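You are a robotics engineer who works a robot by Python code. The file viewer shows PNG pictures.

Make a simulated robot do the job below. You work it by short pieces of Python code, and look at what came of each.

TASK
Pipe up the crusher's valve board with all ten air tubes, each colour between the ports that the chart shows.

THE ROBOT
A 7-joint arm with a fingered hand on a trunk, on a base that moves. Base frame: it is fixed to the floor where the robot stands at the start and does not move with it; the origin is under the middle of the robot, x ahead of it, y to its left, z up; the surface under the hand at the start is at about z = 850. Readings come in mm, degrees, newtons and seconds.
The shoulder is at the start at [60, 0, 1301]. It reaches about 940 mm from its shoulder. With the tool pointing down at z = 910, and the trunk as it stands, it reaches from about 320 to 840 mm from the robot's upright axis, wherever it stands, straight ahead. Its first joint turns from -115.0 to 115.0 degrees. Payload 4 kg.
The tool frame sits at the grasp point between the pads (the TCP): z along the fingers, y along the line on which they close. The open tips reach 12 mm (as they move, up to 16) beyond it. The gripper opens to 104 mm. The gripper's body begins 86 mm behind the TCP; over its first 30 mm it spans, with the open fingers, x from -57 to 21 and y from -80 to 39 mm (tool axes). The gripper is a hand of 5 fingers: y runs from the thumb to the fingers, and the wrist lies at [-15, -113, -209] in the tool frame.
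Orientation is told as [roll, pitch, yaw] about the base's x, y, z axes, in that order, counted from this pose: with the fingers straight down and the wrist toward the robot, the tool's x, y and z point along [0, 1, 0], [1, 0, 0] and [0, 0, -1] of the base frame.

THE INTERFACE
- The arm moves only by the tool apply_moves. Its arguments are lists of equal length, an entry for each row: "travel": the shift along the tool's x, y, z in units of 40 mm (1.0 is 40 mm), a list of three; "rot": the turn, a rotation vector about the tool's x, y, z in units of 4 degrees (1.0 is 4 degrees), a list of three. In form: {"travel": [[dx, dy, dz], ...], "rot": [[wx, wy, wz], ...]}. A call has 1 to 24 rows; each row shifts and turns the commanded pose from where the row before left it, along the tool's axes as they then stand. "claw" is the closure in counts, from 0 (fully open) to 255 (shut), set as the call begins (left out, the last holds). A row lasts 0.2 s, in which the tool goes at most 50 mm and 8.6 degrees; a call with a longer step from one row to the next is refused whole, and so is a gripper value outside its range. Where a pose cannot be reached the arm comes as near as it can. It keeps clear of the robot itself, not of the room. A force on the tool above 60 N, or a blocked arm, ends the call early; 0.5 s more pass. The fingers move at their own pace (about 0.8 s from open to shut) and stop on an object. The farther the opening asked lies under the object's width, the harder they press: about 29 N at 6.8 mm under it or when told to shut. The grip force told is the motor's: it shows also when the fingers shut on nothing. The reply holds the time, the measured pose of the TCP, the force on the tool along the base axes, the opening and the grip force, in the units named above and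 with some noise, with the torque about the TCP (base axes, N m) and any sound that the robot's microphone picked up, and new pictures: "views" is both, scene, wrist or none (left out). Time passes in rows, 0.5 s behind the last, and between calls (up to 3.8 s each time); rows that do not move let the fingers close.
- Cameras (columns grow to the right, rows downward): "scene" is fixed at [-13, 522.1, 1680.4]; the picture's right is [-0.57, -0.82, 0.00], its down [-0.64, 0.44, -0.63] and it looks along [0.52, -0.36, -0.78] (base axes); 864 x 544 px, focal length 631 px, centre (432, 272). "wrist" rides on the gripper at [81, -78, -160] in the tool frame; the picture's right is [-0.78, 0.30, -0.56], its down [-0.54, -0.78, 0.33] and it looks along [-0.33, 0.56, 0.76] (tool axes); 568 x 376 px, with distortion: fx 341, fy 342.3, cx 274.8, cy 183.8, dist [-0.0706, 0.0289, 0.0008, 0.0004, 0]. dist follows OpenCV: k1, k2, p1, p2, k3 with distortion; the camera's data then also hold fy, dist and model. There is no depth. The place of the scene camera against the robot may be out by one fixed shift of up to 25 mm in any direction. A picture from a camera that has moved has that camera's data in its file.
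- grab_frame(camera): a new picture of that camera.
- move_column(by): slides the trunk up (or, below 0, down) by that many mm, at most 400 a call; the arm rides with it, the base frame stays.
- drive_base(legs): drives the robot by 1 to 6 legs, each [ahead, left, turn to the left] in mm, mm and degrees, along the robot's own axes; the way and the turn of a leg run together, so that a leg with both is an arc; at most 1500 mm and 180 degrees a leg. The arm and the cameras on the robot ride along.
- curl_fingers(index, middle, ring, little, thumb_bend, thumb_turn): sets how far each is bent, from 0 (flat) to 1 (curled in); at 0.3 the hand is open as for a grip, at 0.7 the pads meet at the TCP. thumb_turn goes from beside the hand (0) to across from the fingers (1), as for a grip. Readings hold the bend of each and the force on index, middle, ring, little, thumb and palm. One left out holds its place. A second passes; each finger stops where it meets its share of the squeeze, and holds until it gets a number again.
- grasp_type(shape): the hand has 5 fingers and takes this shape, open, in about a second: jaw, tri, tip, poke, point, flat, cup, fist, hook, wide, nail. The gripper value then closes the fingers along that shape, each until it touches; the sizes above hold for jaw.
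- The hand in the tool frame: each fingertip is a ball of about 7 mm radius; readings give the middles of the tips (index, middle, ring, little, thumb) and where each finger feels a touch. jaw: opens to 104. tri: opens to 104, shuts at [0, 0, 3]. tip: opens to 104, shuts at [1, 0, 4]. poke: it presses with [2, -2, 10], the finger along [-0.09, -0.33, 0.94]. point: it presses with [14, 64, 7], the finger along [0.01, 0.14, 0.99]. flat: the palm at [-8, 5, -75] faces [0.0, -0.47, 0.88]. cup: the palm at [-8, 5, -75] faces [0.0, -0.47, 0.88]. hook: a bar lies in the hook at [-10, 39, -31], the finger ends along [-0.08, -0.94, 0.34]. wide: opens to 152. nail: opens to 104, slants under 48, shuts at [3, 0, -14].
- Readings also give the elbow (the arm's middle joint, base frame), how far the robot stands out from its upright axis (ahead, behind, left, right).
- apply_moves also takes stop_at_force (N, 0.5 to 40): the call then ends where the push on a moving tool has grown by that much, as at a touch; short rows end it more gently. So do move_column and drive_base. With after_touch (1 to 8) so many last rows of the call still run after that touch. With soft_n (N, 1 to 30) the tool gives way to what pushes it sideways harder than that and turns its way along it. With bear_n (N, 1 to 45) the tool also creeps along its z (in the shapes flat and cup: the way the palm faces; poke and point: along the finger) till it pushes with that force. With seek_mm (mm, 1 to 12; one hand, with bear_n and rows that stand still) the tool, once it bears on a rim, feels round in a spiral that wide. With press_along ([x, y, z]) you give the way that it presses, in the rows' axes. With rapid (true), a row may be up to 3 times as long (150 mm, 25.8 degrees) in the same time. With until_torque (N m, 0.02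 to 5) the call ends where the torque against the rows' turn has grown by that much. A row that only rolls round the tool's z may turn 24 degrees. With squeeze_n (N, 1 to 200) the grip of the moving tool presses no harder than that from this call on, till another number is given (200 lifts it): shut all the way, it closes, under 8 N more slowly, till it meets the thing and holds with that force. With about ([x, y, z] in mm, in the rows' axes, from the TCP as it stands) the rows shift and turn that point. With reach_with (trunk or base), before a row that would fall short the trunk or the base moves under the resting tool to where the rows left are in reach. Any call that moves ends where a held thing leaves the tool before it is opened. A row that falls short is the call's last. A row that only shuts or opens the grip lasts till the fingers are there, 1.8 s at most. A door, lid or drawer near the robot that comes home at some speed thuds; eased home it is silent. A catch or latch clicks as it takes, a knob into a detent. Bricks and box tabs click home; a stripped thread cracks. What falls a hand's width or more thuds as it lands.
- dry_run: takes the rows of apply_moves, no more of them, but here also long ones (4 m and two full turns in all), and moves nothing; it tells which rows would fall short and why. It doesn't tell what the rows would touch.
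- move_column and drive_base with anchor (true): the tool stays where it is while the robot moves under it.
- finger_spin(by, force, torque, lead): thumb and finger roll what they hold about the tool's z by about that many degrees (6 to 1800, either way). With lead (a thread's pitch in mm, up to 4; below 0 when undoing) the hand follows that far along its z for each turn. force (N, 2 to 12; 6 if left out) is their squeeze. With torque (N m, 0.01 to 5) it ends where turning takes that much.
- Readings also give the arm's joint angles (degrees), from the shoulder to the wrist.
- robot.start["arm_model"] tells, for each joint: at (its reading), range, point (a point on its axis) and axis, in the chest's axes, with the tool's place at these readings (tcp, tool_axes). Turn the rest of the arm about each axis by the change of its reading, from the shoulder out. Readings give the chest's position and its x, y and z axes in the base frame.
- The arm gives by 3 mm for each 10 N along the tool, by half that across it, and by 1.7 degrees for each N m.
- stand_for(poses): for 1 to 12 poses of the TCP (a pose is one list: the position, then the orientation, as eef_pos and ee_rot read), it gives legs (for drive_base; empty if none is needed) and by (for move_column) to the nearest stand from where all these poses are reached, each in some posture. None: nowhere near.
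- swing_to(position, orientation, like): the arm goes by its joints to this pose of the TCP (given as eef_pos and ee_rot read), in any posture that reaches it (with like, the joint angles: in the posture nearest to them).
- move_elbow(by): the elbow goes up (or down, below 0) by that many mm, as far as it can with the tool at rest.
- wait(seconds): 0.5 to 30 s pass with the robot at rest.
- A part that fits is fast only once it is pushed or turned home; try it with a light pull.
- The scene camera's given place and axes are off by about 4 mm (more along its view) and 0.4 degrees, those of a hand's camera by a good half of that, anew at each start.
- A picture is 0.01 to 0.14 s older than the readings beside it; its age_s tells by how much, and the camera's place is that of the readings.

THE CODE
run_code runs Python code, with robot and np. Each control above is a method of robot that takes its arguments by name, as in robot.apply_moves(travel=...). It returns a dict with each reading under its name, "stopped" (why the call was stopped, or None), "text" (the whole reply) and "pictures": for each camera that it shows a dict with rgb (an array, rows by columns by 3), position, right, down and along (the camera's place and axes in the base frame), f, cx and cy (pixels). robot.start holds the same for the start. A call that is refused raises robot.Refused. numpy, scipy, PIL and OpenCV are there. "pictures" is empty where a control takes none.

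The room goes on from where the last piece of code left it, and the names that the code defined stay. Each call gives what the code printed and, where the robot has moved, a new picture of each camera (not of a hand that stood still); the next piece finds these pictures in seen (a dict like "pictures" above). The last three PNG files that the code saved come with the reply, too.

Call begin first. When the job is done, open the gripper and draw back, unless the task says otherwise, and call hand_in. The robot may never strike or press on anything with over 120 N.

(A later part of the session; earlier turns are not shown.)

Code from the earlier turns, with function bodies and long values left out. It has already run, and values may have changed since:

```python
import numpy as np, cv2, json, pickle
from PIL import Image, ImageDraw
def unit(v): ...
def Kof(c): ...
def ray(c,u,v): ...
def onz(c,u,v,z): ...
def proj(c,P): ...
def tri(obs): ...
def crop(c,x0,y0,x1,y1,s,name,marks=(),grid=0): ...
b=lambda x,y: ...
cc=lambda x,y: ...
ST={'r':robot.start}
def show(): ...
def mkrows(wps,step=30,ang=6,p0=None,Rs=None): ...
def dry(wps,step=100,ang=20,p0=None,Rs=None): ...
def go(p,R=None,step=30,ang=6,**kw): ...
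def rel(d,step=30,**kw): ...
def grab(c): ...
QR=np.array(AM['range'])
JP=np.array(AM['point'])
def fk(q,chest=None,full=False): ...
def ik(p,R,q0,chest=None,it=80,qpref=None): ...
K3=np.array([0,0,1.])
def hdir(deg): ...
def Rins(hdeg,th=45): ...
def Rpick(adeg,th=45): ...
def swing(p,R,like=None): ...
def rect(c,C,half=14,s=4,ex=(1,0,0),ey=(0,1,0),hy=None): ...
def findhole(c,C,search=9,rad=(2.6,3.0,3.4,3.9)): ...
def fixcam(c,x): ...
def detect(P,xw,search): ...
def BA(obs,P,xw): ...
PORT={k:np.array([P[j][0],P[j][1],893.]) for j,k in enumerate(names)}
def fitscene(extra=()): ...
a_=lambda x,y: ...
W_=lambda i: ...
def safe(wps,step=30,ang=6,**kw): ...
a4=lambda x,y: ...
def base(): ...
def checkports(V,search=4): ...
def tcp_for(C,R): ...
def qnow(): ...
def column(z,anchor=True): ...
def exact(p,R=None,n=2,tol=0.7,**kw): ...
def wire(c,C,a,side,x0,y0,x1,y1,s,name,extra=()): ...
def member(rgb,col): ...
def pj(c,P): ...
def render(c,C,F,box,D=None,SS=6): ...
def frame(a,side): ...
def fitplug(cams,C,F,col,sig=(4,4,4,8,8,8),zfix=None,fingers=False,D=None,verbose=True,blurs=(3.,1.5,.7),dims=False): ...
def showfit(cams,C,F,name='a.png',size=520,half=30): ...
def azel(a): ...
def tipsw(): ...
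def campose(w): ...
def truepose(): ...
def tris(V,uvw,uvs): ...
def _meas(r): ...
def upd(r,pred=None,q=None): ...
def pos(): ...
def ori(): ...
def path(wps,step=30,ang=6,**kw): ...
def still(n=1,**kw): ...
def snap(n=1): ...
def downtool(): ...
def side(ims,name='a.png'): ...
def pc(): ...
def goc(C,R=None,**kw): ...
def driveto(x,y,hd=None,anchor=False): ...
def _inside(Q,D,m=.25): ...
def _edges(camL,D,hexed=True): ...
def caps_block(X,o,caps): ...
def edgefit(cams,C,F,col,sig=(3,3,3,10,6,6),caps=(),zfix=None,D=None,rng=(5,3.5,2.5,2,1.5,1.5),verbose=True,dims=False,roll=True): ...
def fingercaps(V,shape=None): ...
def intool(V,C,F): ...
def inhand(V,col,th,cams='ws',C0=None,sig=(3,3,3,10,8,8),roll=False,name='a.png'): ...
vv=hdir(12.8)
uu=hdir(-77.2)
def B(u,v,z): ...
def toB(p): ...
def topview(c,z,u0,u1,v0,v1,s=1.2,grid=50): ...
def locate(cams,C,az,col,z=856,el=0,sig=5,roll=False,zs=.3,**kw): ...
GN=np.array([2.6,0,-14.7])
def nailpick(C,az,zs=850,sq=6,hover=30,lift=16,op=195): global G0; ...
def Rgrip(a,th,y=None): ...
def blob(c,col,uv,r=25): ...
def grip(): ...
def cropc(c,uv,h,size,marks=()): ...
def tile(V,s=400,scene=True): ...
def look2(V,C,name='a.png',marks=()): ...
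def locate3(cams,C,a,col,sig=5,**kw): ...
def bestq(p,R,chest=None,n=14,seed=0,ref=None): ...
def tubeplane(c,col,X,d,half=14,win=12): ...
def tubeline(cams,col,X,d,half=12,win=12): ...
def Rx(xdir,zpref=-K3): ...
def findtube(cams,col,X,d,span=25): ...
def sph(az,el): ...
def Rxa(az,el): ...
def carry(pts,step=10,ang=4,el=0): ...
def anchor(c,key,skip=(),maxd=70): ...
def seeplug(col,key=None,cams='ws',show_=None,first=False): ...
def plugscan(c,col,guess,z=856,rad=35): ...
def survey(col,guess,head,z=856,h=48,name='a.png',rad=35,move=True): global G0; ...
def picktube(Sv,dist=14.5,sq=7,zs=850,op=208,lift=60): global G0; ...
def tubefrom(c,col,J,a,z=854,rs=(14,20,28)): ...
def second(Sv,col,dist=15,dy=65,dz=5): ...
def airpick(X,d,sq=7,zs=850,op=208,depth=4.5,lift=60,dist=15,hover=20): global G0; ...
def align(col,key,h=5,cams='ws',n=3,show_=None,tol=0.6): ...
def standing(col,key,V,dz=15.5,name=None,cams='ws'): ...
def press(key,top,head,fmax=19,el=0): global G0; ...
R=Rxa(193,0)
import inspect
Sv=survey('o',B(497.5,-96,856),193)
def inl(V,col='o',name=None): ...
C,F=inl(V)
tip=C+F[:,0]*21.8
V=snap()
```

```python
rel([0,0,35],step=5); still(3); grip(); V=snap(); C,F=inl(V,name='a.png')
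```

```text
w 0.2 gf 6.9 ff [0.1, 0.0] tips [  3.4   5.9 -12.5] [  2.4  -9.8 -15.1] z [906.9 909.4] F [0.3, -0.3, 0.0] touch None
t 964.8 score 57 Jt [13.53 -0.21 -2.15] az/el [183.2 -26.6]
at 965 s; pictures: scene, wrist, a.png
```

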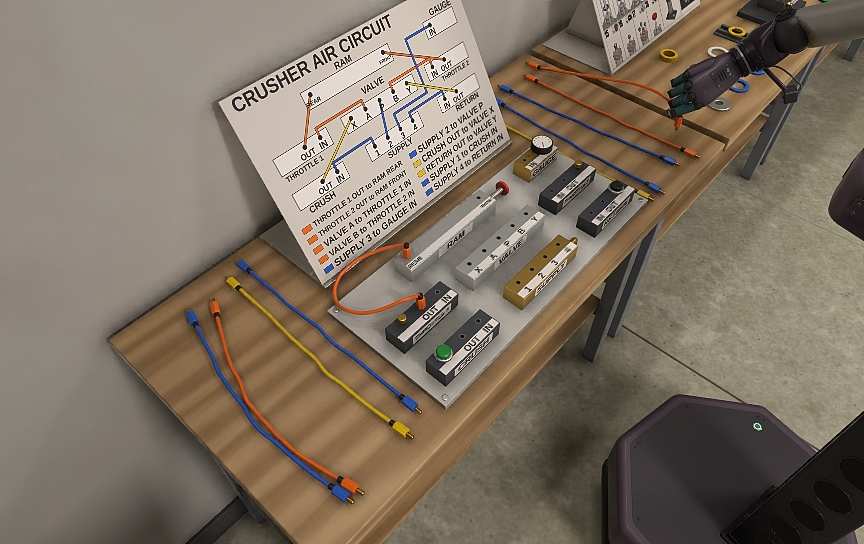

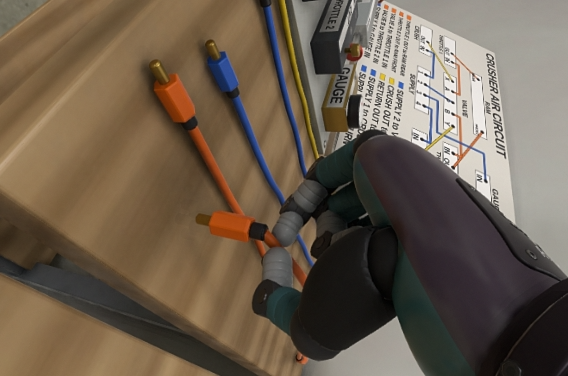

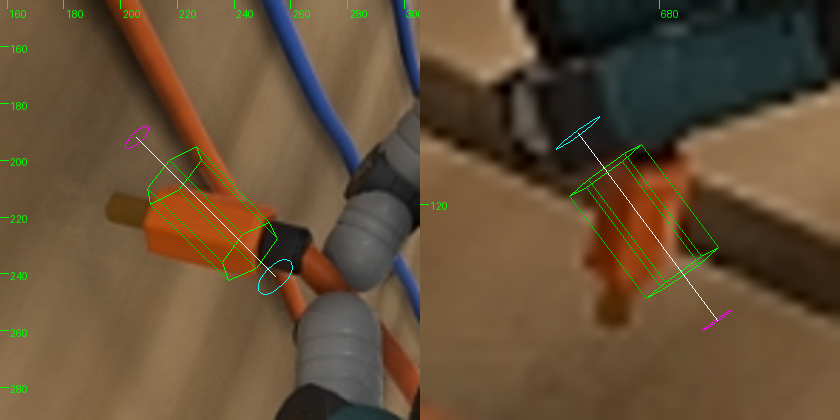

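```python
print(ST['r']['text']); print(QR); print(JP); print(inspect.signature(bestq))
def margin(q): return np.min(np.minimum(q-QR[:,0],QR[:,1]-q))
rng=np.random.default_rng(0)
def sols(C,R,chest,n=14):
    p=np.array(C)-R@GN; out=[]
    for i in range(n):
        q0=QR[:,0]+(QR[:,1]-QR[:,0])*(.15+.7*rng.random(7)); q,e=ik(p,R,q0,chest,it=50)
        if e<1: out.append((margin(q),q))
    out.sort(key=lambda t:-t[0]); return out
for (u,v) in ((480,-100),(520,30)):
  for hd in (250,283,310):
    for ch in ((100,-450,1330),(130,-700,1250),(130,-300,1250)):
        s=sols(B(u,v,858),Rxa(hd,0),np.array(ch,float),8); print(u,v,hd,ch,(round(s[0][0]),s[0][1].round()) if s else None)
```

```text
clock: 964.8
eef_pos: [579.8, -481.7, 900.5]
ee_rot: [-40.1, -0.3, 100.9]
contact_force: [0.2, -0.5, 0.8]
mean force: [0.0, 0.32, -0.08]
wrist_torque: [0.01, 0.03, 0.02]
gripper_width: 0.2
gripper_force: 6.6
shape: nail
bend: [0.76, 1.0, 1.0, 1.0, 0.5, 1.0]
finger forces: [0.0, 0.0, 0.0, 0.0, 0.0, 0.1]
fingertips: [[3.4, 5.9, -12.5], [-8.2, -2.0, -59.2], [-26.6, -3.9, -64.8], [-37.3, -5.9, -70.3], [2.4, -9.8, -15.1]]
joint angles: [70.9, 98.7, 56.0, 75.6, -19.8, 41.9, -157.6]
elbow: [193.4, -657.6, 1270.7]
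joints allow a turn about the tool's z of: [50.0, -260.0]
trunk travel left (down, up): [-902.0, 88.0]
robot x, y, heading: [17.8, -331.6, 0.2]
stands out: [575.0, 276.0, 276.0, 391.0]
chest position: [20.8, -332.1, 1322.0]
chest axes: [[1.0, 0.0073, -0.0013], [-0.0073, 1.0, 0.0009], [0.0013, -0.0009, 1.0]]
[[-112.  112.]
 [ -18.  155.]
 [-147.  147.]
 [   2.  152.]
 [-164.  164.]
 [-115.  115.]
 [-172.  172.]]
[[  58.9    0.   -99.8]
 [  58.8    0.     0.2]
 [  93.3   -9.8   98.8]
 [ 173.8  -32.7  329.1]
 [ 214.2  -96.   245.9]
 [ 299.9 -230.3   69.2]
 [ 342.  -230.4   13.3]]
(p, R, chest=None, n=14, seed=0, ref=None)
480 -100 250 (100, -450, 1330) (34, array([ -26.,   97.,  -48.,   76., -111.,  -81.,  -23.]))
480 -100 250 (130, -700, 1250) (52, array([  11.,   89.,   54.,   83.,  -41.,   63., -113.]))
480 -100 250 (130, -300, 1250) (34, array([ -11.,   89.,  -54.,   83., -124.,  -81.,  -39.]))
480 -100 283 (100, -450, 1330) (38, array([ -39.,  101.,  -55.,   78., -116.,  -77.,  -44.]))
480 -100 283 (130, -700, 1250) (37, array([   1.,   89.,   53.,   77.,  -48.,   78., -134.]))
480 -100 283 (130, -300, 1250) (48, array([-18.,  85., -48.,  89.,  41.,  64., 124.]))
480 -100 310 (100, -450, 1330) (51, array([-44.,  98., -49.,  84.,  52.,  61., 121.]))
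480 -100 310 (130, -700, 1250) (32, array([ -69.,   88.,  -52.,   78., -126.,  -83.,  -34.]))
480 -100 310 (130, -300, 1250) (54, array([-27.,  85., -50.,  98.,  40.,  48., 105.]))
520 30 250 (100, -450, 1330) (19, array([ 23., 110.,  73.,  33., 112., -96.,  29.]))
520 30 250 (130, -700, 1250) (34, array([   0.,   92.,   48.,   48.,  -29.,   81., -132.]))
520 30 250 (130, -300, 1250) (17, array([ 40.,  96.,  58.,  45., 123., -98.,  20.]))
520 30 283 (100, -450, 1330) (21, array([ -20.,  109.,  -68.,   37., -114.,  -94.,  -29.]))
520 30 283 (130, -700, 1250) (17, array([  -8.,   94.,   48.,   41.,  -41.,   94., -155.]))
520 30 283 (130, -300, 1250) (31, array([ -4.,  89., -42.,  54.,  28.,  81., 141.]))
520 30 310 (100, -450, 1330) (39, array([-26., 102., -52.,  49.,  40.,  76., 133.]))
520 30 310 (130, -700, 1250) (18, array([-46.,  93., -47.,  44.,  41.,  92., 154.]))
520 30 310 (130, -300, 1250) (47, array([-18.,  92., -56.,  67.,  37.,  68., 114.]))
at 965 s; pictures: none, as the robot has not moved
```

```python
carry([(497,-90,1000,191,-35),(497,-150,1120,191,-35),(497,-190,1200,191,-35)],step=14); still(5); V=snap(); grip(); show()
```

```text
w 0.0 gf 6.6 ff [0.0, 0.1] tips [  3.6   6.2 -13.4] [  2.8 -10.  -14.2] z [1201.9 1203. ] F [0.4, -0.4, -0.7] touch None
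t 978.2 p [444.5, -511.1, 1193.6] rpy [-35.2, 0.1, 100.8] F [0.4, -0.4, -0.7] T [-0.01, 0.02, 0.01] w 0.0 gf 6.6 ff [0.0, 0.1, 0.0, 0.0, 0.1, 0.0] q [99.0, 59.2, 74.0, 106.0, -8.3, 58.0, -141.5]
at 979 s; pictures: scene, wrist
```

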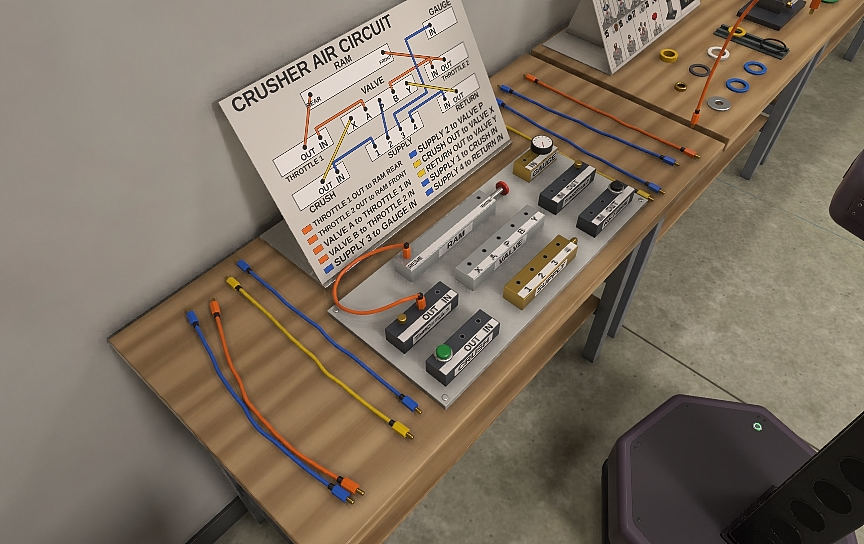

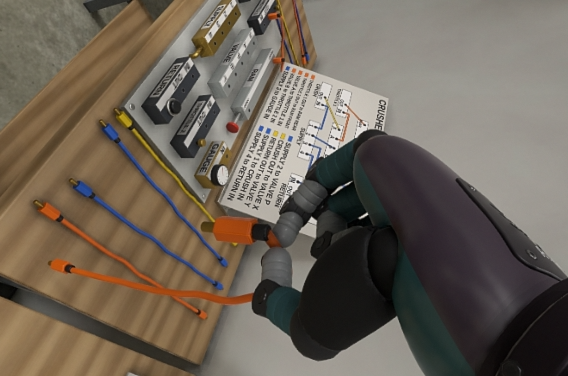

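```python
P,e=tri([(V['s'],696,119),(V['w'],60,266)]); print(toB(P),e,'pinch',toB(pc()))
crop(V['w'],180,170,360,320,4,'a.png')
```

```text
[510.66 -93.07 894.96] [array([-0.6, -0.9]), array([-1.5, -1. ])] pinch [ 495.47 -188.45 1200.12]
at 979 s; pictures: a.png
```

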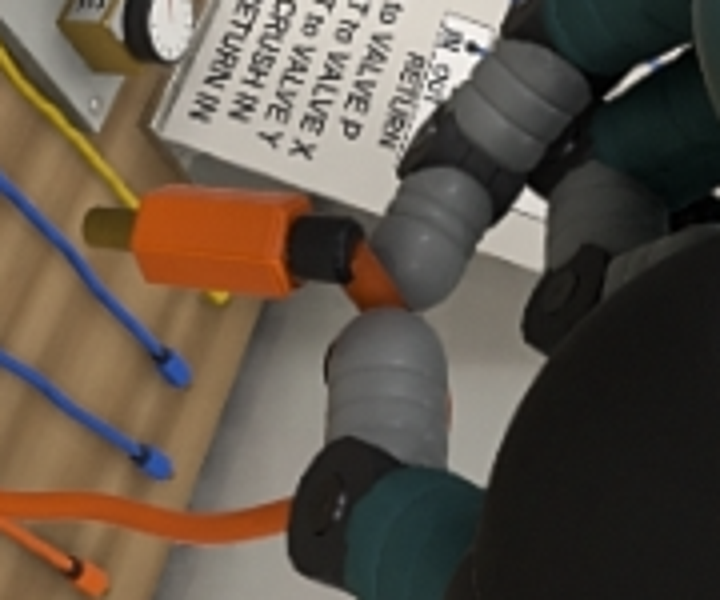

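```python
def driveB(u,v,anchor=False):
    p=B(u,v,0); return driveto(p[0],p[1],anchor=anchor)
def baseB(): b=base(); return toB(np.array([b[0],b[1],0]))[:2]
driveB(225,-650); print(toB(pc()))
driveB(60,-650); print(toB(pc()), baseB())
carry([(200,-270,1150,150,-20),(20,-250,1080,103,-5)],step=14); still(4); V=snap(); grip(); show()
```

```text
base [ -72.8 -354.1    0.7] chest [-74.2, -352.9, 1322.8]
[ 495.07 -283.26 1200.08]
base [-112.5 -189.2    0.4] chest [-109.4, -195.3, 1323.0]
[ 332.06 -283.96 1200.78] [  57.79 -651.18]
w 0.0 gf 6.6 ff [0.1, 0.0] tips [  4.7   5.2 -13.7] [  2.8 -10.  -14.2] z [1081.3 1082. ] F [0.2, 0.5, -0.3] touch None
t 995.6 p [272.7, -67.6, 1068.5] rpy [-5.0, 0.4, 13.3] F [0.2, 0.5, -0.3] T [0.0, -0.01, 0.02] w 0.0 gf 6.6 ff [0.1, 0.0, 0.1, 0.0, 0.0, 0.0] q [30.7, 54.8, 60.3, 140.0, 48.8, -56.7, -66.9]
at 996 s; pictures: scene, wrist
```

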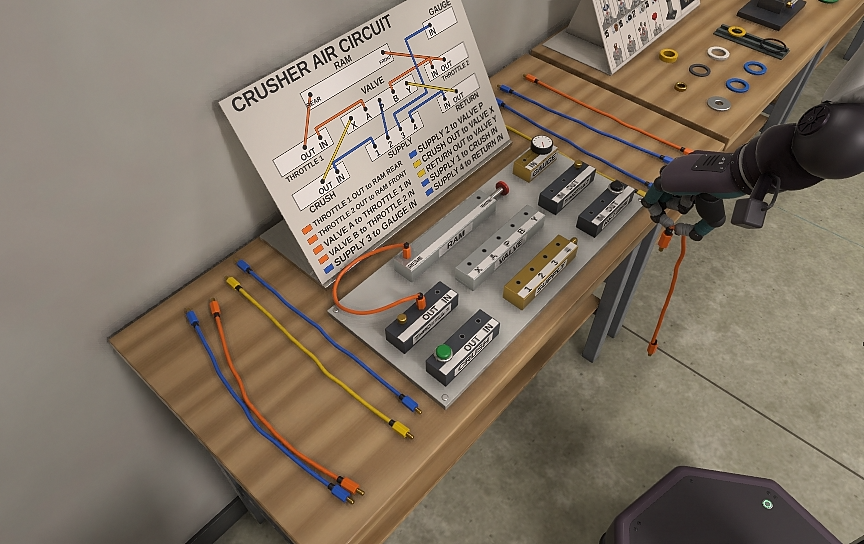

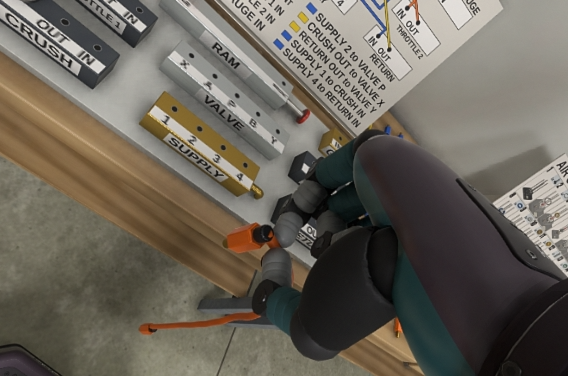

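```python
I1=crop(V['w'],200,180,340,300,4,None); I2=crop(V['s'],630,180,730,280,4.8,None)
im=Image.new('RGB',(I1.width+I2.width,480)); im.paste(I1,(0,0)); im.paste(I2,(I1.width,0)); im.save('a.png')
ST['Jt']=np.array([15,-1,-17.]); ST['a']=-K3; C,F,tip,J=seeplug('o',None,first=True,show_='b.png')
```

```text
score 118 Jt [ 15.19  -0.29 -18.25] az/el [128.2 -89. ] tip [   7.5  -250.15 1044.64]
at 1001 s; pictures: scene, wrist, a.png, b.png
```

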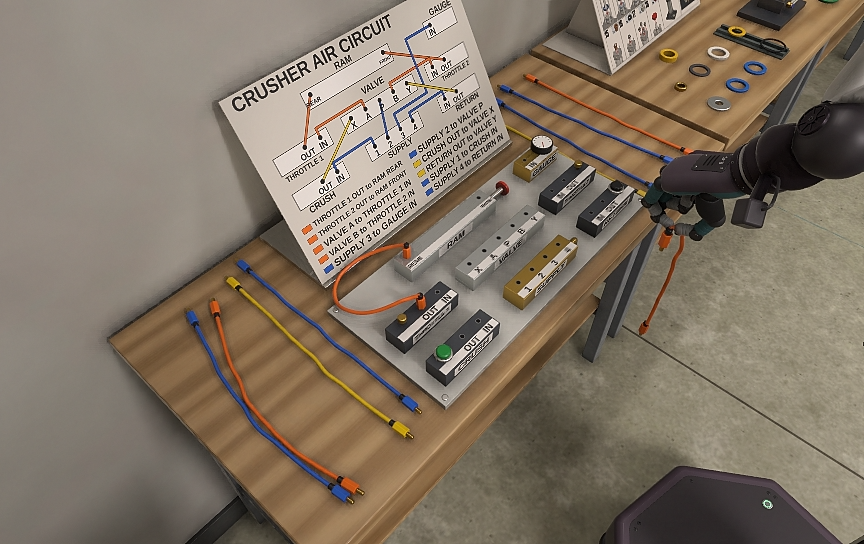

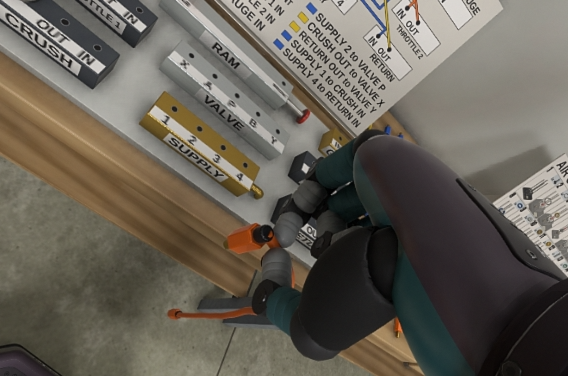

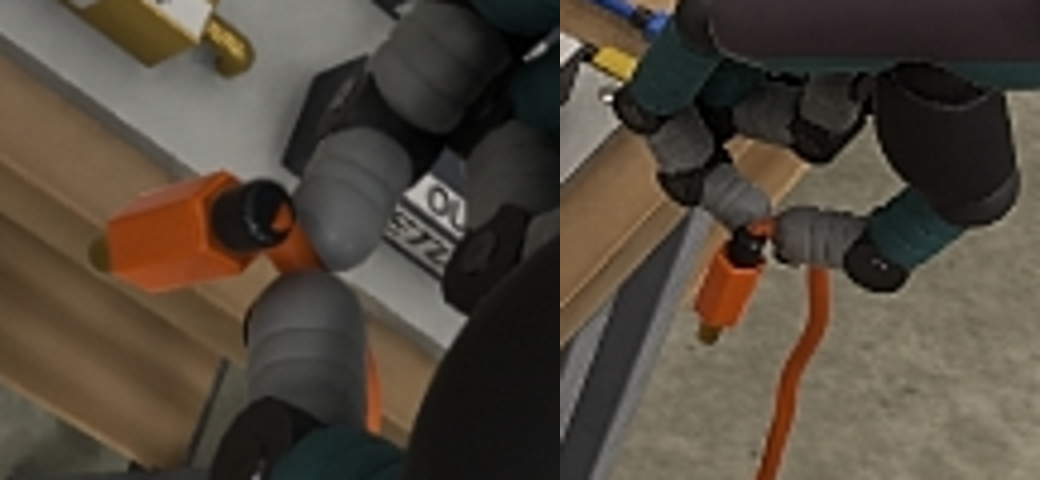

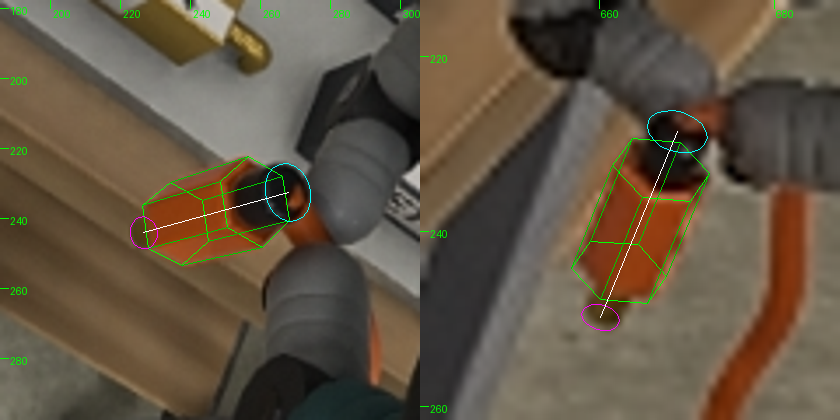

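```python
carry([(0,-200,1010,103,-5),(10,-60,990,103,-5),(64,80,965,103,-5)],step=9); still(6); grip()
C,F,tip,J=seeplug('o','RAM_F',first=True,show_='b.png'); ST['C']=C; show()
```

```text
w 0.0 gf 7.0 ff [0.0, 0.1] tips [  4.7   5.2 -13.7] [  2.8 -10.  -14.2] z [970.4 971. ] F [-0.4, -0.4, -0.7] touch None
anchor [0.05 0.62 0.  ]
score 117 Jt [ 11.26   3.65 -12.71] az/el [143.2 -85.2] tip-port(uvz) [-0.14 -6.35 35.71] joint [ 2.45 -4.15 75.87]
t 1016.6 p [601.3, -36.6, 957.5] rpy [-5.0, -0.2, 12.7] F [-0.8, 0.2, -0.1] T [-0.02, 0.01, -0.03] w 0.0 gf 6.8 ff [0.0, 0.0, 0.0, 0.1, 0.0, 0.0] q [10.2, 80.6, 43.0, 69.1, 72.3, -30.0, -111.6]
at 1017 s; pictures: scene, wrist, b.png
```

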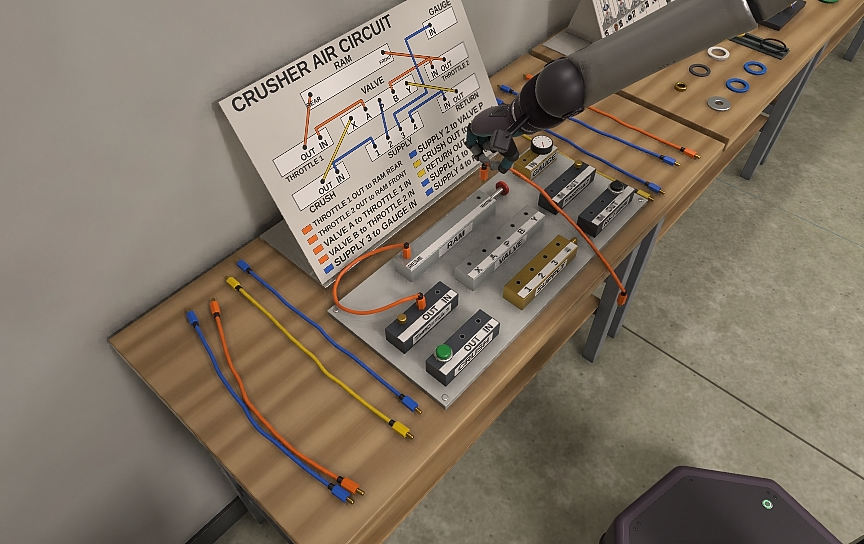

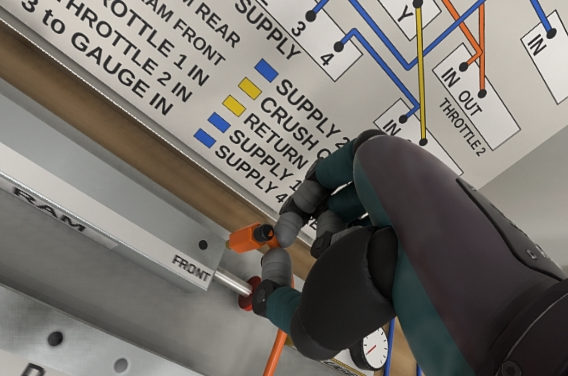

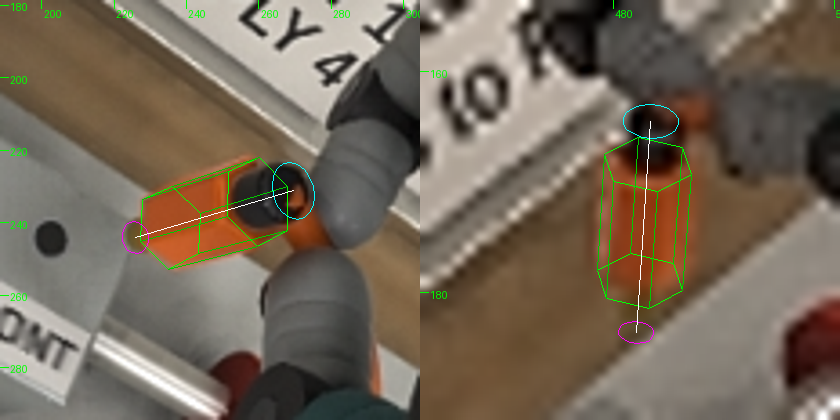

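```python
rel(B(0,5,0)-B(0,0,0)+[0,0,-22],step=5); still(8)
def fitdangle(V,col,cams='ws',Jt=None,key=None,tilt=2.,name=None):
    w=V['w']; o=None
    if key: w,o=anchor(w,key)
    cs=[w]+([V['s']] if 's' in cams else [])
    J=V['p']+V['R']@(ST['Jt'] if Jt is None else np.array(Jt)); best=None
    C0,F0=fitplug(cs,J-K3*18.5,frame(-K3,V['R'][:,1]),col,sig=(4,4,4,1,1,1),verbose=False,blurs=(5.,3.,1.5))
    C,F=edgefit(cs,C0,frame(-K3,F0[:,1]),col,sig=(2.5,2.5,2.5,20,tilt,tilt),rng=(4,3,2,2,1.5,1.5),verbose=False,caps=fingercaps(V)[:2])
    J=C-F[:,0]*18.5; tip=C+F[:,0]*21.8
    print(cams,'score %.0f'%ST['score'],'Jt',V['R'].T@(J-V['p']),'az/el',azel(F[:,0]),*(['tip',toB(tip)-toB(PORT[key]),'joint',toB(J)-toB(PORT[key]),'anchor',o] if key else []))
    if name: showfit([w,V['s']],C,F,name,size=420,half=34)
    return C,F
V=snap(); fitdangle(V,'o','ws',[13,1,-15],'RAM_F',name='a.png'); fitdangle(V,'o','w',[13,1,-15],'RAM_F',name='b.png');
```

```text
ws score 127 Jt [ 14.28   1.27 -18.03] az/el [150.3 -87.4] tip [-1.73 -1.81 18.72] joint [-0.49 -0.46 58.98] anchor [-0.17  0.1   0.  ]
w score 72 Jt [ 8.04  8.58 -3.5 ] az/el [150.6 -84.6] tip [4.48 4.1  4.97] joint [ 7.03  6.9  45.1 ] anchor [-0.17  0.1   0.  ]
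at 1023 s; pictures: scene, wrist, a.png, b.png
```

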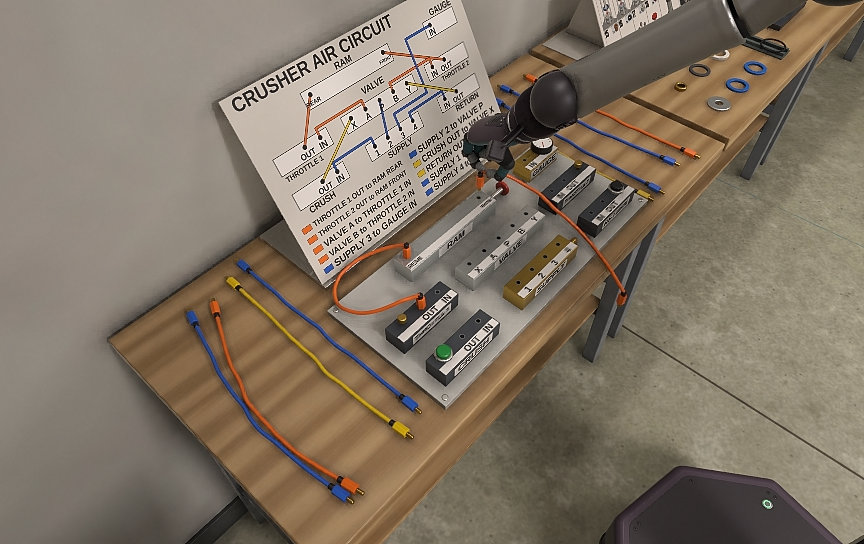

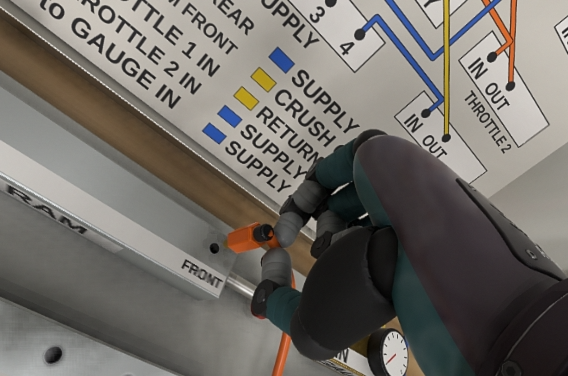

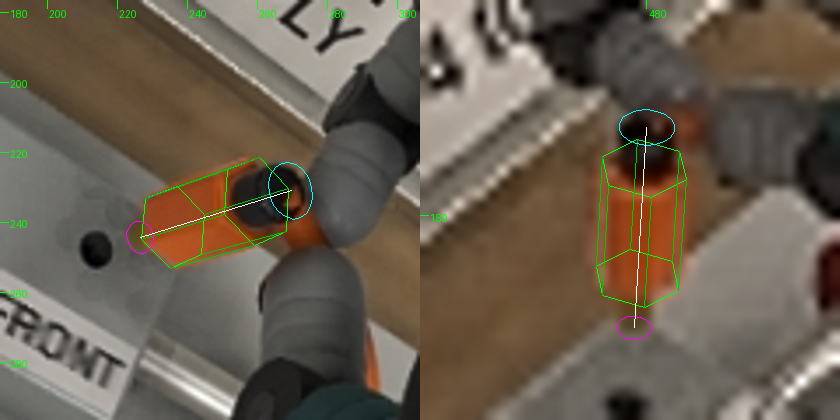

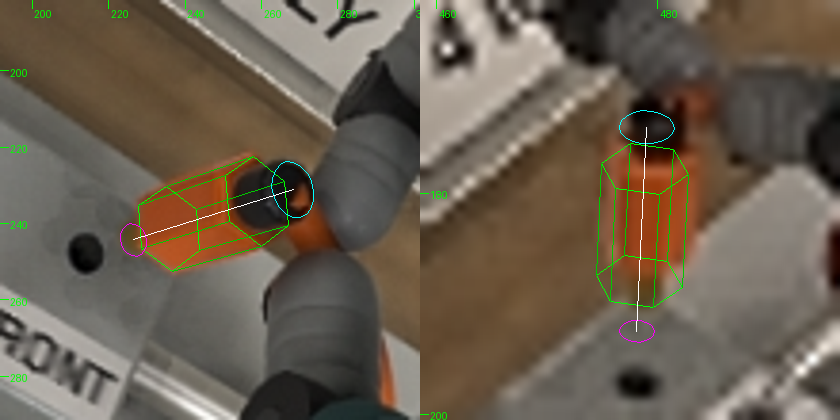

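```python
src='''
def edgebest(cs,C,a,side,col,caps=(),sig=(2,2,2,20,2,2),depths=(-3,0,3),rng=(3,2,2,1.5,1.5)):
    best=None; r=unit(C-cs[0]['position'])
    for dd in depths:
        C1,F1=edgefit(cs,C+r*dd,frame(a,side),col,sig=sig,rng=rng,verbose=False,caps=caps)
        if best is None or ST['score']>best[0]: best=(ST['score'],C1,F1)
    ST['score']=best[0]; return best[1],best[2]
def see(col,key,cams='ws',name=None,tilt=2.,a=None,depths=(-3,0,3),V=None):
    V=snap() if V is None else V; w,o=anchor(V['w'],key); cs=[w]+([V['s']] if 's' in cams else [])
    a=-K3 if a is None else a; J=V['p']+V['R']@ST['Jt']
    C,F=edgebest(cs,J+a*18.5,a,ST['F'][:,1] if 'F' in ST else V['R'][:,1],col,fingercaps(V)[:2],sig=(2,2,2,20,tilt,tilt),depths=depths)
    J=C-F[:,0]*18.5; tip=C+F[:,0]*21.8; ST['Jt']=V['R'].T@(J-V['p']); ST['C']=C; ST['F']=F; ST['V']=V; ST['a']=F[:,0]
    print('score %.0f'%ST['score'],'Jt',ST['Jt'].round(1),'az/el',azel(F[:,0]).round(),'tip',(toB(tip)-toB(PORT[key])).round(1),'joint',(toB(J)-toB(PORT[key])).round(1),'F',ST['r']['contact_force'],'anch',None if o is None else o[:2].round(1))
    if name: showfit([w,V['s']],C,F,name,size=420,half=34)
    return C,F,tip,J
def centre(key,h):
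    C,F=ST['C'],ST['F']; tip=C+F[:,0]*21.8; J=C-F[:,0]*18.5; aim=tip*.5+(J-[0,0,40.3])*.5; e=PORT[key]+[0,0,h]-aim
    rel(e,step=3); still(6); return e
'''
open('lib14.py','w').write(src); exec(src)
ST['Jt']=np.array([14.5,.8,-18.]); see('o','RAM_F'); centre('RAM_F',4); see('o','RAM_F',name='a.png');
```

```text
score 130 Jt [ 15.2   0.2 -19.9] az/el [148. -88.] tip [-2.8 -2.7 20.5] joint [-1.6 -1.5 60.8] F [0.2, -0.3, -0.2] anch [-0.2  0.1]
score 130 Jt [ 14.9  -0.  -19.7] az/el [151. -88.] tip [-0.  -1.2  3.8] joint [ 1.1  0.1 44. ] F [-0.6, 0.1, -0.8] anch [0.  0.5]
at 1027 s; pictures: scene, wrist, a.png
```

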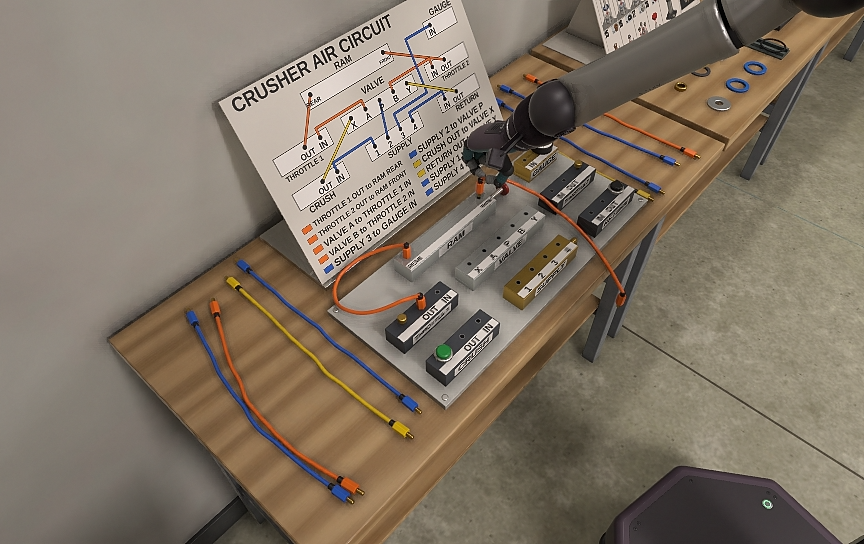

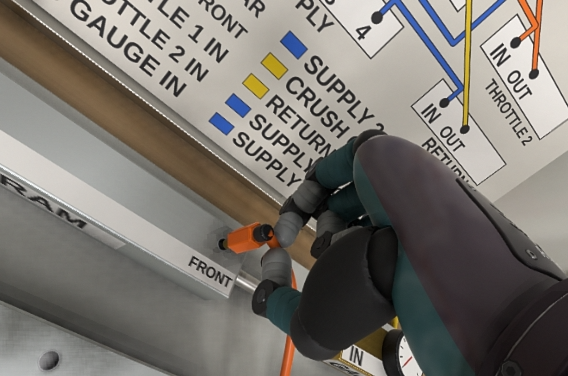

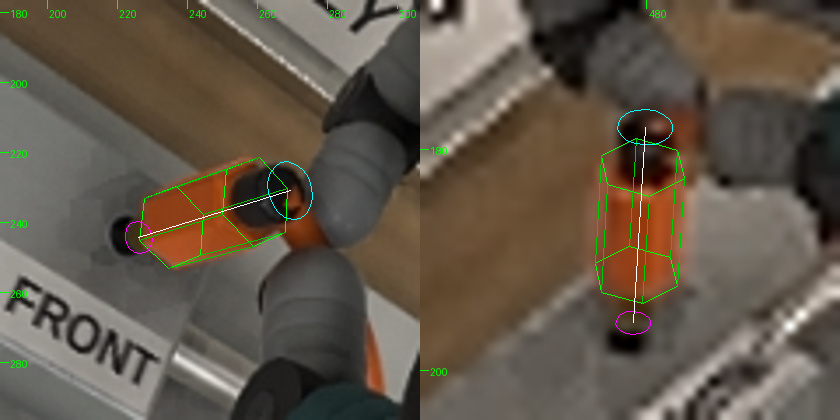

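```python
def dB(du,dv,dz): return uu*du+vv*dv+K3*dz
still(3,squeeze_n=10,claw=255)
rel(dB(-.4,.8,0),step=1); still(3); see('o','RAM_F',depths=(0,))
for i in range(3):
    rel([0,0,-3],step=1); still(2); see('o','RAM_F',tilt=4,depths=(0,),name='a.png')
grip()
```

```text
score 97 Jt [ 15.5  -2.1 -20.9] az/el [118. -88.] tip [-1.6 -2.   4.8] joint [ 0.1 -1.5 45.1] F [-0.1, -0.7, 0.4] anch None
score 117 Jt [ 16.7  -3.2 -21.4] az/el [147. -86.] tip [-3.6 -4.9  2.4] joint [-1.3 -2.7 42.6] F [-0.2, -0.1, 0.1] anch None
score 120 Jt [ 15.9  -2.5 -19.8] az/el [134. -86.] tip [-3.  -3.7 -2.4] joint [-0.3 -2.1 37.8] F [-0.5, -0.4, -0.1] anch None
score 104 Jt [ 17.2  -1.9 -19.8] az/el [264. -89.] tip [-0.8 -1.6 -5.3] joint [-1.4 -1.4 35. ] F [-0.5, 0.0, 2.4] anch None
w 0.0 gf 9.8 ff [0.0, 0.1] tips [  3.7   5.1 -14.3] [  2.6  -9.9 -14.2] z [923.8 923.7] F [-0.5, 0.0, 2.4] touch None
at 1036 s; pictures: scene, wrist, a.png
```

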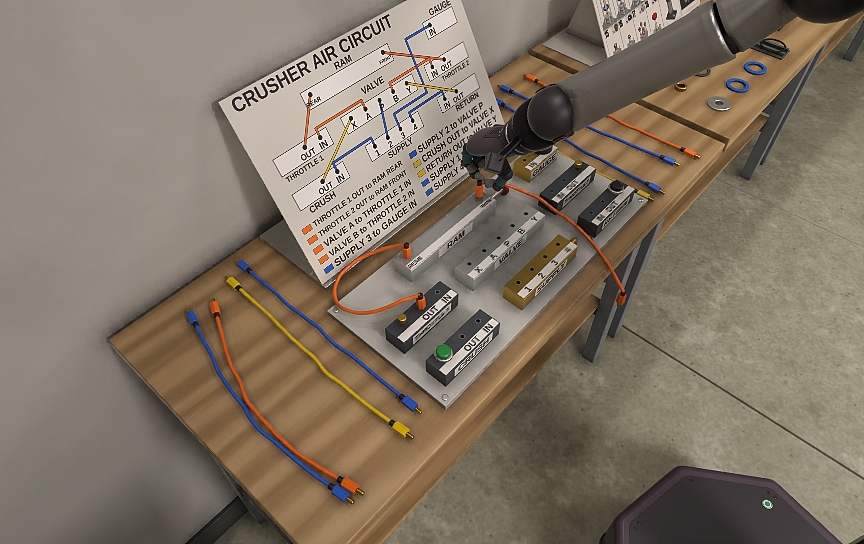

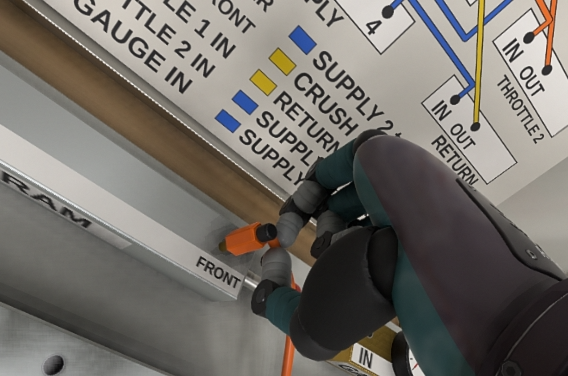

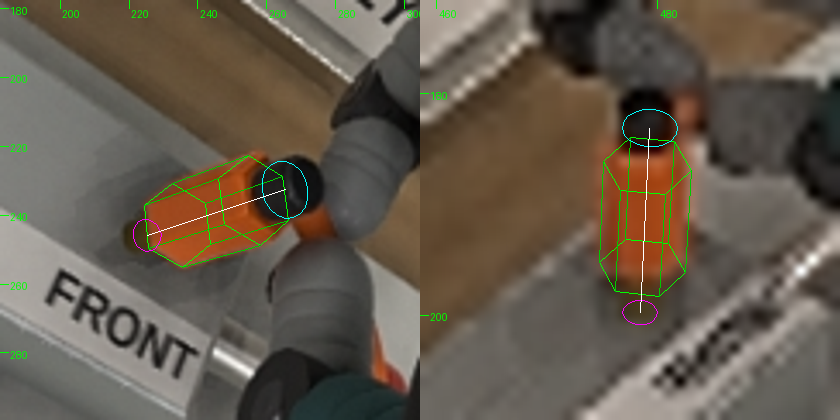

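```python
src='''
def inhole(col,key,V=None,name=None,cams='ws',ds=(1,3.5,6,8.5,11.5),lat=.6):
    V=snap() if V is None else V; w,o=anchor(V['w'],key,skip=(key,),maxd=130); cs=[w]+([V['s']] if 's' in cams else []); res=[]
    for d in ds:
        C,F=edgefit(cs,PORT[key]+[0,0,21.8-d],frame(-K3,ST['F'][:,1] if 'F' in ST else uu),col,sig=(1.5,lat,lat,25,4,4),rng=(3,2,2,1.5,1.5),verbose=False,caps=fingercaps(V)[:2]); res.append((ST['score'],C,F))
    s,C,F=max(res,key=lambda t:t[0]); J=C-F[:,0]*18.5; tip=C+F[:,0]*21.8
    ST['Jt']=V['R'].T@(J-V['p']); ST['C']=C; ST['F']=F; ST['V']=V
    print('in hole: scores',[(round(r[0]),round(21.8-r[1][2]+893,1)) for r in res],'tip',(toB(tip)-toB(PORT[key])).round(1),'joint',(toB(J)-toB(PORT[key])).round(1),'el %.0f'%azel(F[:,0])[1],'Jt',ST['Jt'].round(1),'F',ST['r']['contact_force'])
    if name: showfit([w,V['s']],C,F,name,size=420,half=34)
    return C,F,tip,J
'''
open('lib15.py','w').write(src); exec(src)
inhole('o','RAM_F',name='a.png');
```

```text
in hole: scores [(105, np.float64(2.9)), (107, np.float64(4.6)), (114, np.float64(6.5)), (98, np.float64(9.4)), (96, np.float64(10.2))] tip [-2.5 -3.3 -6.2] joint [ 2.   1.9 33.5] el -80 Jt [ 13.9   1.3 -18. ] F [-0.1, 0.4, 2.0]
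at 1036 s; pictures: scene, wrist, a.png
```

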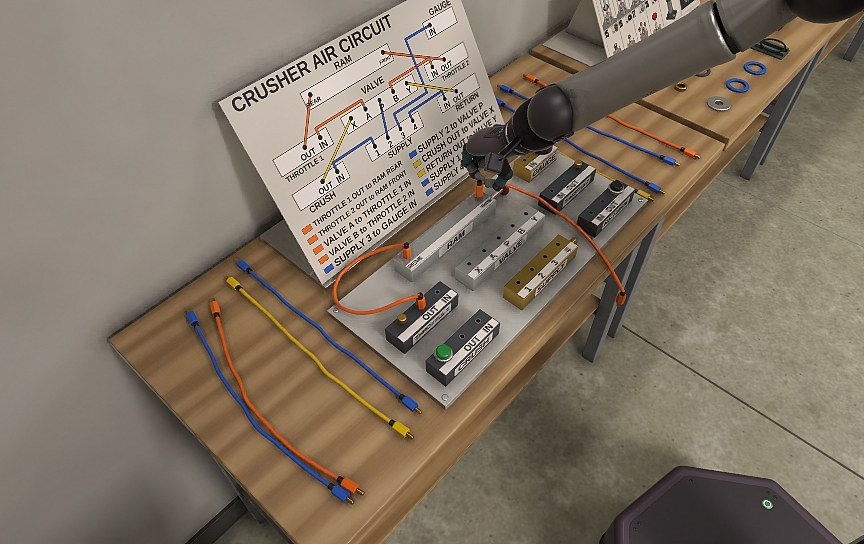

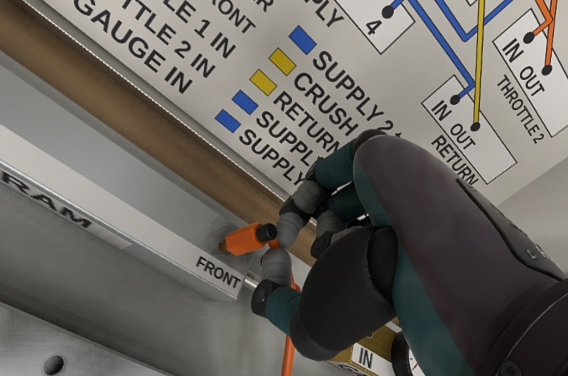

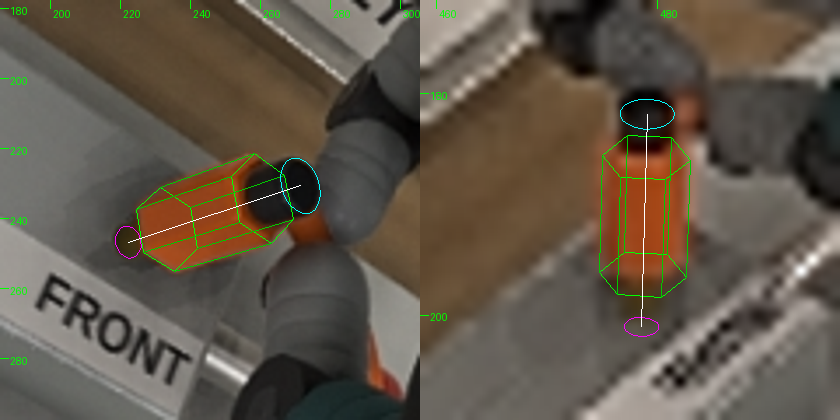

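```python
def axisview(key,V=None,name='a.png',hs=(0,10,20,30,40),half=30):
    V=snap() if V is None else V; w,o=anchor(V['w'],key,skip=(key,),maxd=130); ims=[]
    for c in (w,V['s']):
        ctr=proj(c,PORT[key]+[0,0,22]); k=c['f']/np.linalg.norm(PORT[key]-c['position']); h=half*k; s=520/(2*h)
        x0,y0=int(ctr[0]-h),int(ctr[1]-h); I=crop(c,x0,y0,x0+2*h,y0+2*h,s,None); D=ImageDraw.Draw(I); x0=max(0,x0);y0=max(0,y0)
        t=np.radians(np.arange(0,361,20)); ring=pj(c,PORT[key]+3.2*np.c_[np.cos(t),np.sin(t),0*t]); D.line([tuple((p-[x0,y0]+.5)*s) for p in ring],fill=(255,0,255))
        for hh in hs:
            X,Y=(proj(c,PORT[key]+[0,0,hh])-[x0,y0]+.5)*s; D.line([X-4,Y,X+4,Y],fill=(0,255,255));D.line([X,Y-4,X,Y+4],fill=(0,255,255)); D.text((X+4,Y+2),str(hh),fill=(0,255,255))
        ims.append(I)
    im=Image.new('RGB',(1050,525)); im.paste(ims[0],(0,0)); im.paste(ims[1],(525,0)); im.save(name); print('anchor',o)
    return V
V=axisview('RAM_F'); print(toB(pc())-toB(PORT['RAM_F']))
```

```text
anchor [ 0.65 -0.26  0.  ]
[13.91  0.09 27.05]
at 1037 s; pictures: scene, wrist, a.png
```

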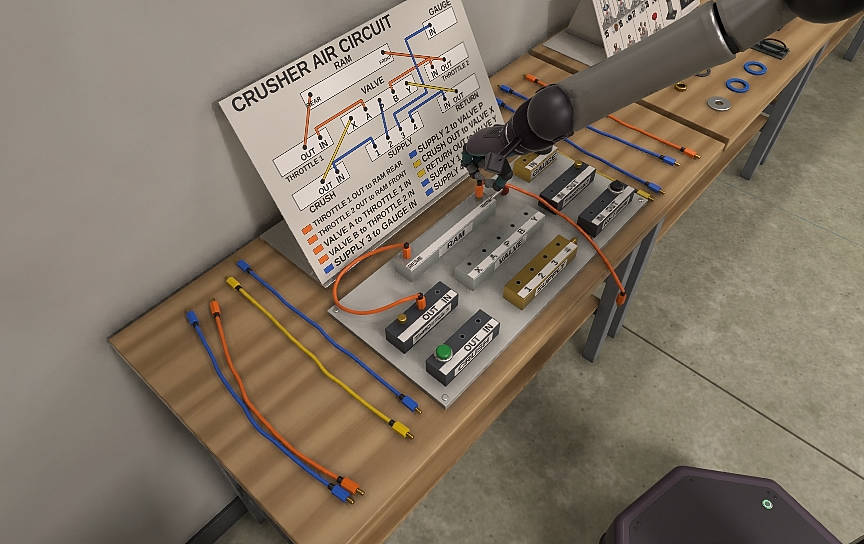

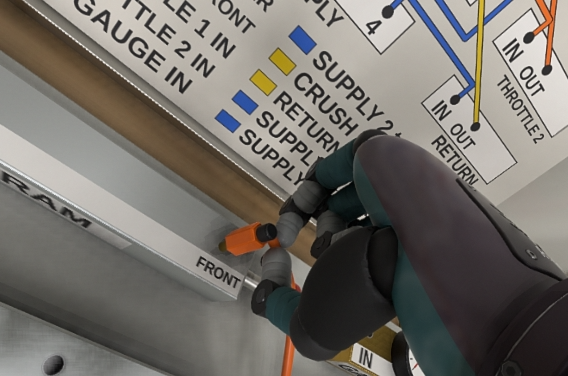

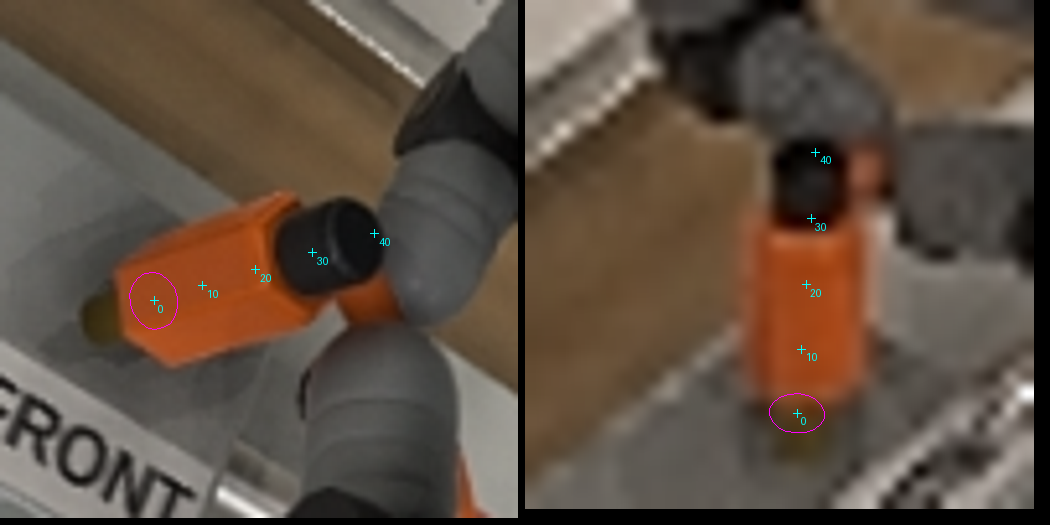

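```python
w,o=anchor(V['w'],'RAM_F',skip=('RAM_F',),maxd=130)
for c,pts in ((w,((222.3,245.2,0.3),(270.5,231,40))),(V['s'],((478.7,199.3,0.3),(479.4,182.0,40)))):
    for x,y,h in pts: print((toB(onz(c,x,y,893+h))-toB(PORT['RAM_F'])).round(1))
C,F=edgefit([w,V['s']],PORT['RAM_F']+dB(-3,-4,21.8),frame(-K3,ST['F'][:,1]),'o',sig=(.2,2,2,25,4,4),rng=(3,2,2,1.5,1.5),verbose=False,caps=fingercaps(V)[:2])
J=C-F[:,0]*18.5; print(ST['score'],toB(C+F[:,0]*21.8)-toB(PORT['RAM_F']),toB(J)-toB(PORT['RAM_F']),'Jt',V['R'].T@(J-V['p'])); showfit([w,V['s']],C,F,'a.png',size=420,half=34)
```

```text
[-5.3 -4.9  0.3]
[-2.  -2.1 40. ]
[-3.5 -4.1  0.3]
[-3.1 -2.6 40. ]
118.89133286220907 [-5.21 -5.82  0.19] [-1.88 -1.77 40.14] Jt [ 17.16  -2.33 -24.95]
at 1037 s; pictures: a.png
```

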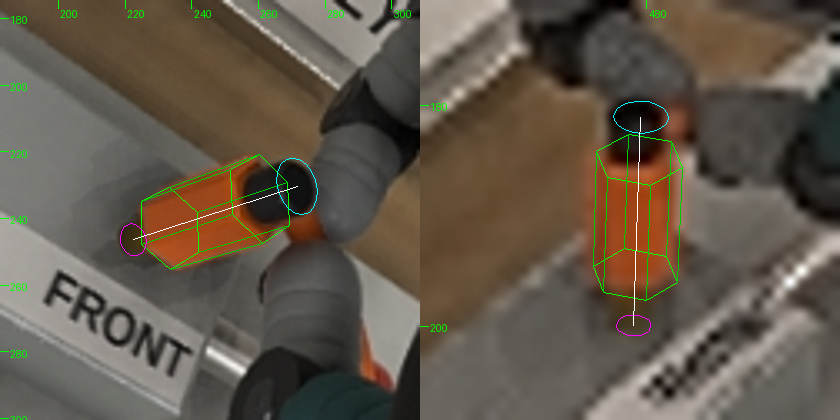

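```python
rel([0,0,16],step=3); still(3)
Jw=pos()+ori()@np.array([16.5,-2,-21]); R=Rxa(148,-5); safe([(Jw-R@np.array([16.5,-2,-21]),R)],step=8,ang=3); still(8)
ST['Jt']=np.array([16.5,-2,-21]); ST.pop('F'); see('o','RAM_F',name='a.png',tilt=3); grip()
```

```text
NOT GOING: would fall short: row 10 (row 10: joint 7 at its end (1 is at the shoulder); short by 1.0 mm and 3.0 degrees; another posture of the arm reaches the last pose; with reach_with the robot looks for a place from which the rows are in reach)
fingertips at the last pose, as now bent (base frame): [[618.0, -20.0, 940.0], [621.0, -31.0, 986.0], [634.0, -41.0, 995.0], [643.0, -49.0, 1001.0], [611.0, -33.0, 941.0]]
Traceback (most recent call last):
  File "code135", line 2, in <module>
    Jw=pos()+ori()@np.array([16.5,-2,-21]); R=Rxa(148,-5); safe([(Jw-R@np.array([16.5,-2,-21]),R)],step=8,ang=3); still(8)
                                                           ~~~~^^^^^^^^^^^^^^^^^^^^^^^^^^^^^^^^^^^^^^^^^^^^^^^^^
  File "code11", line 12, in safe
    print('NOT GOING:',d['text']); raise RuntimeError('reach')
                                   ^^^^^^^^^^^^^^^^^^^^^^^^^^^
RuntimeError: reach
at 1040 s; pictures: scene, wrist
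```

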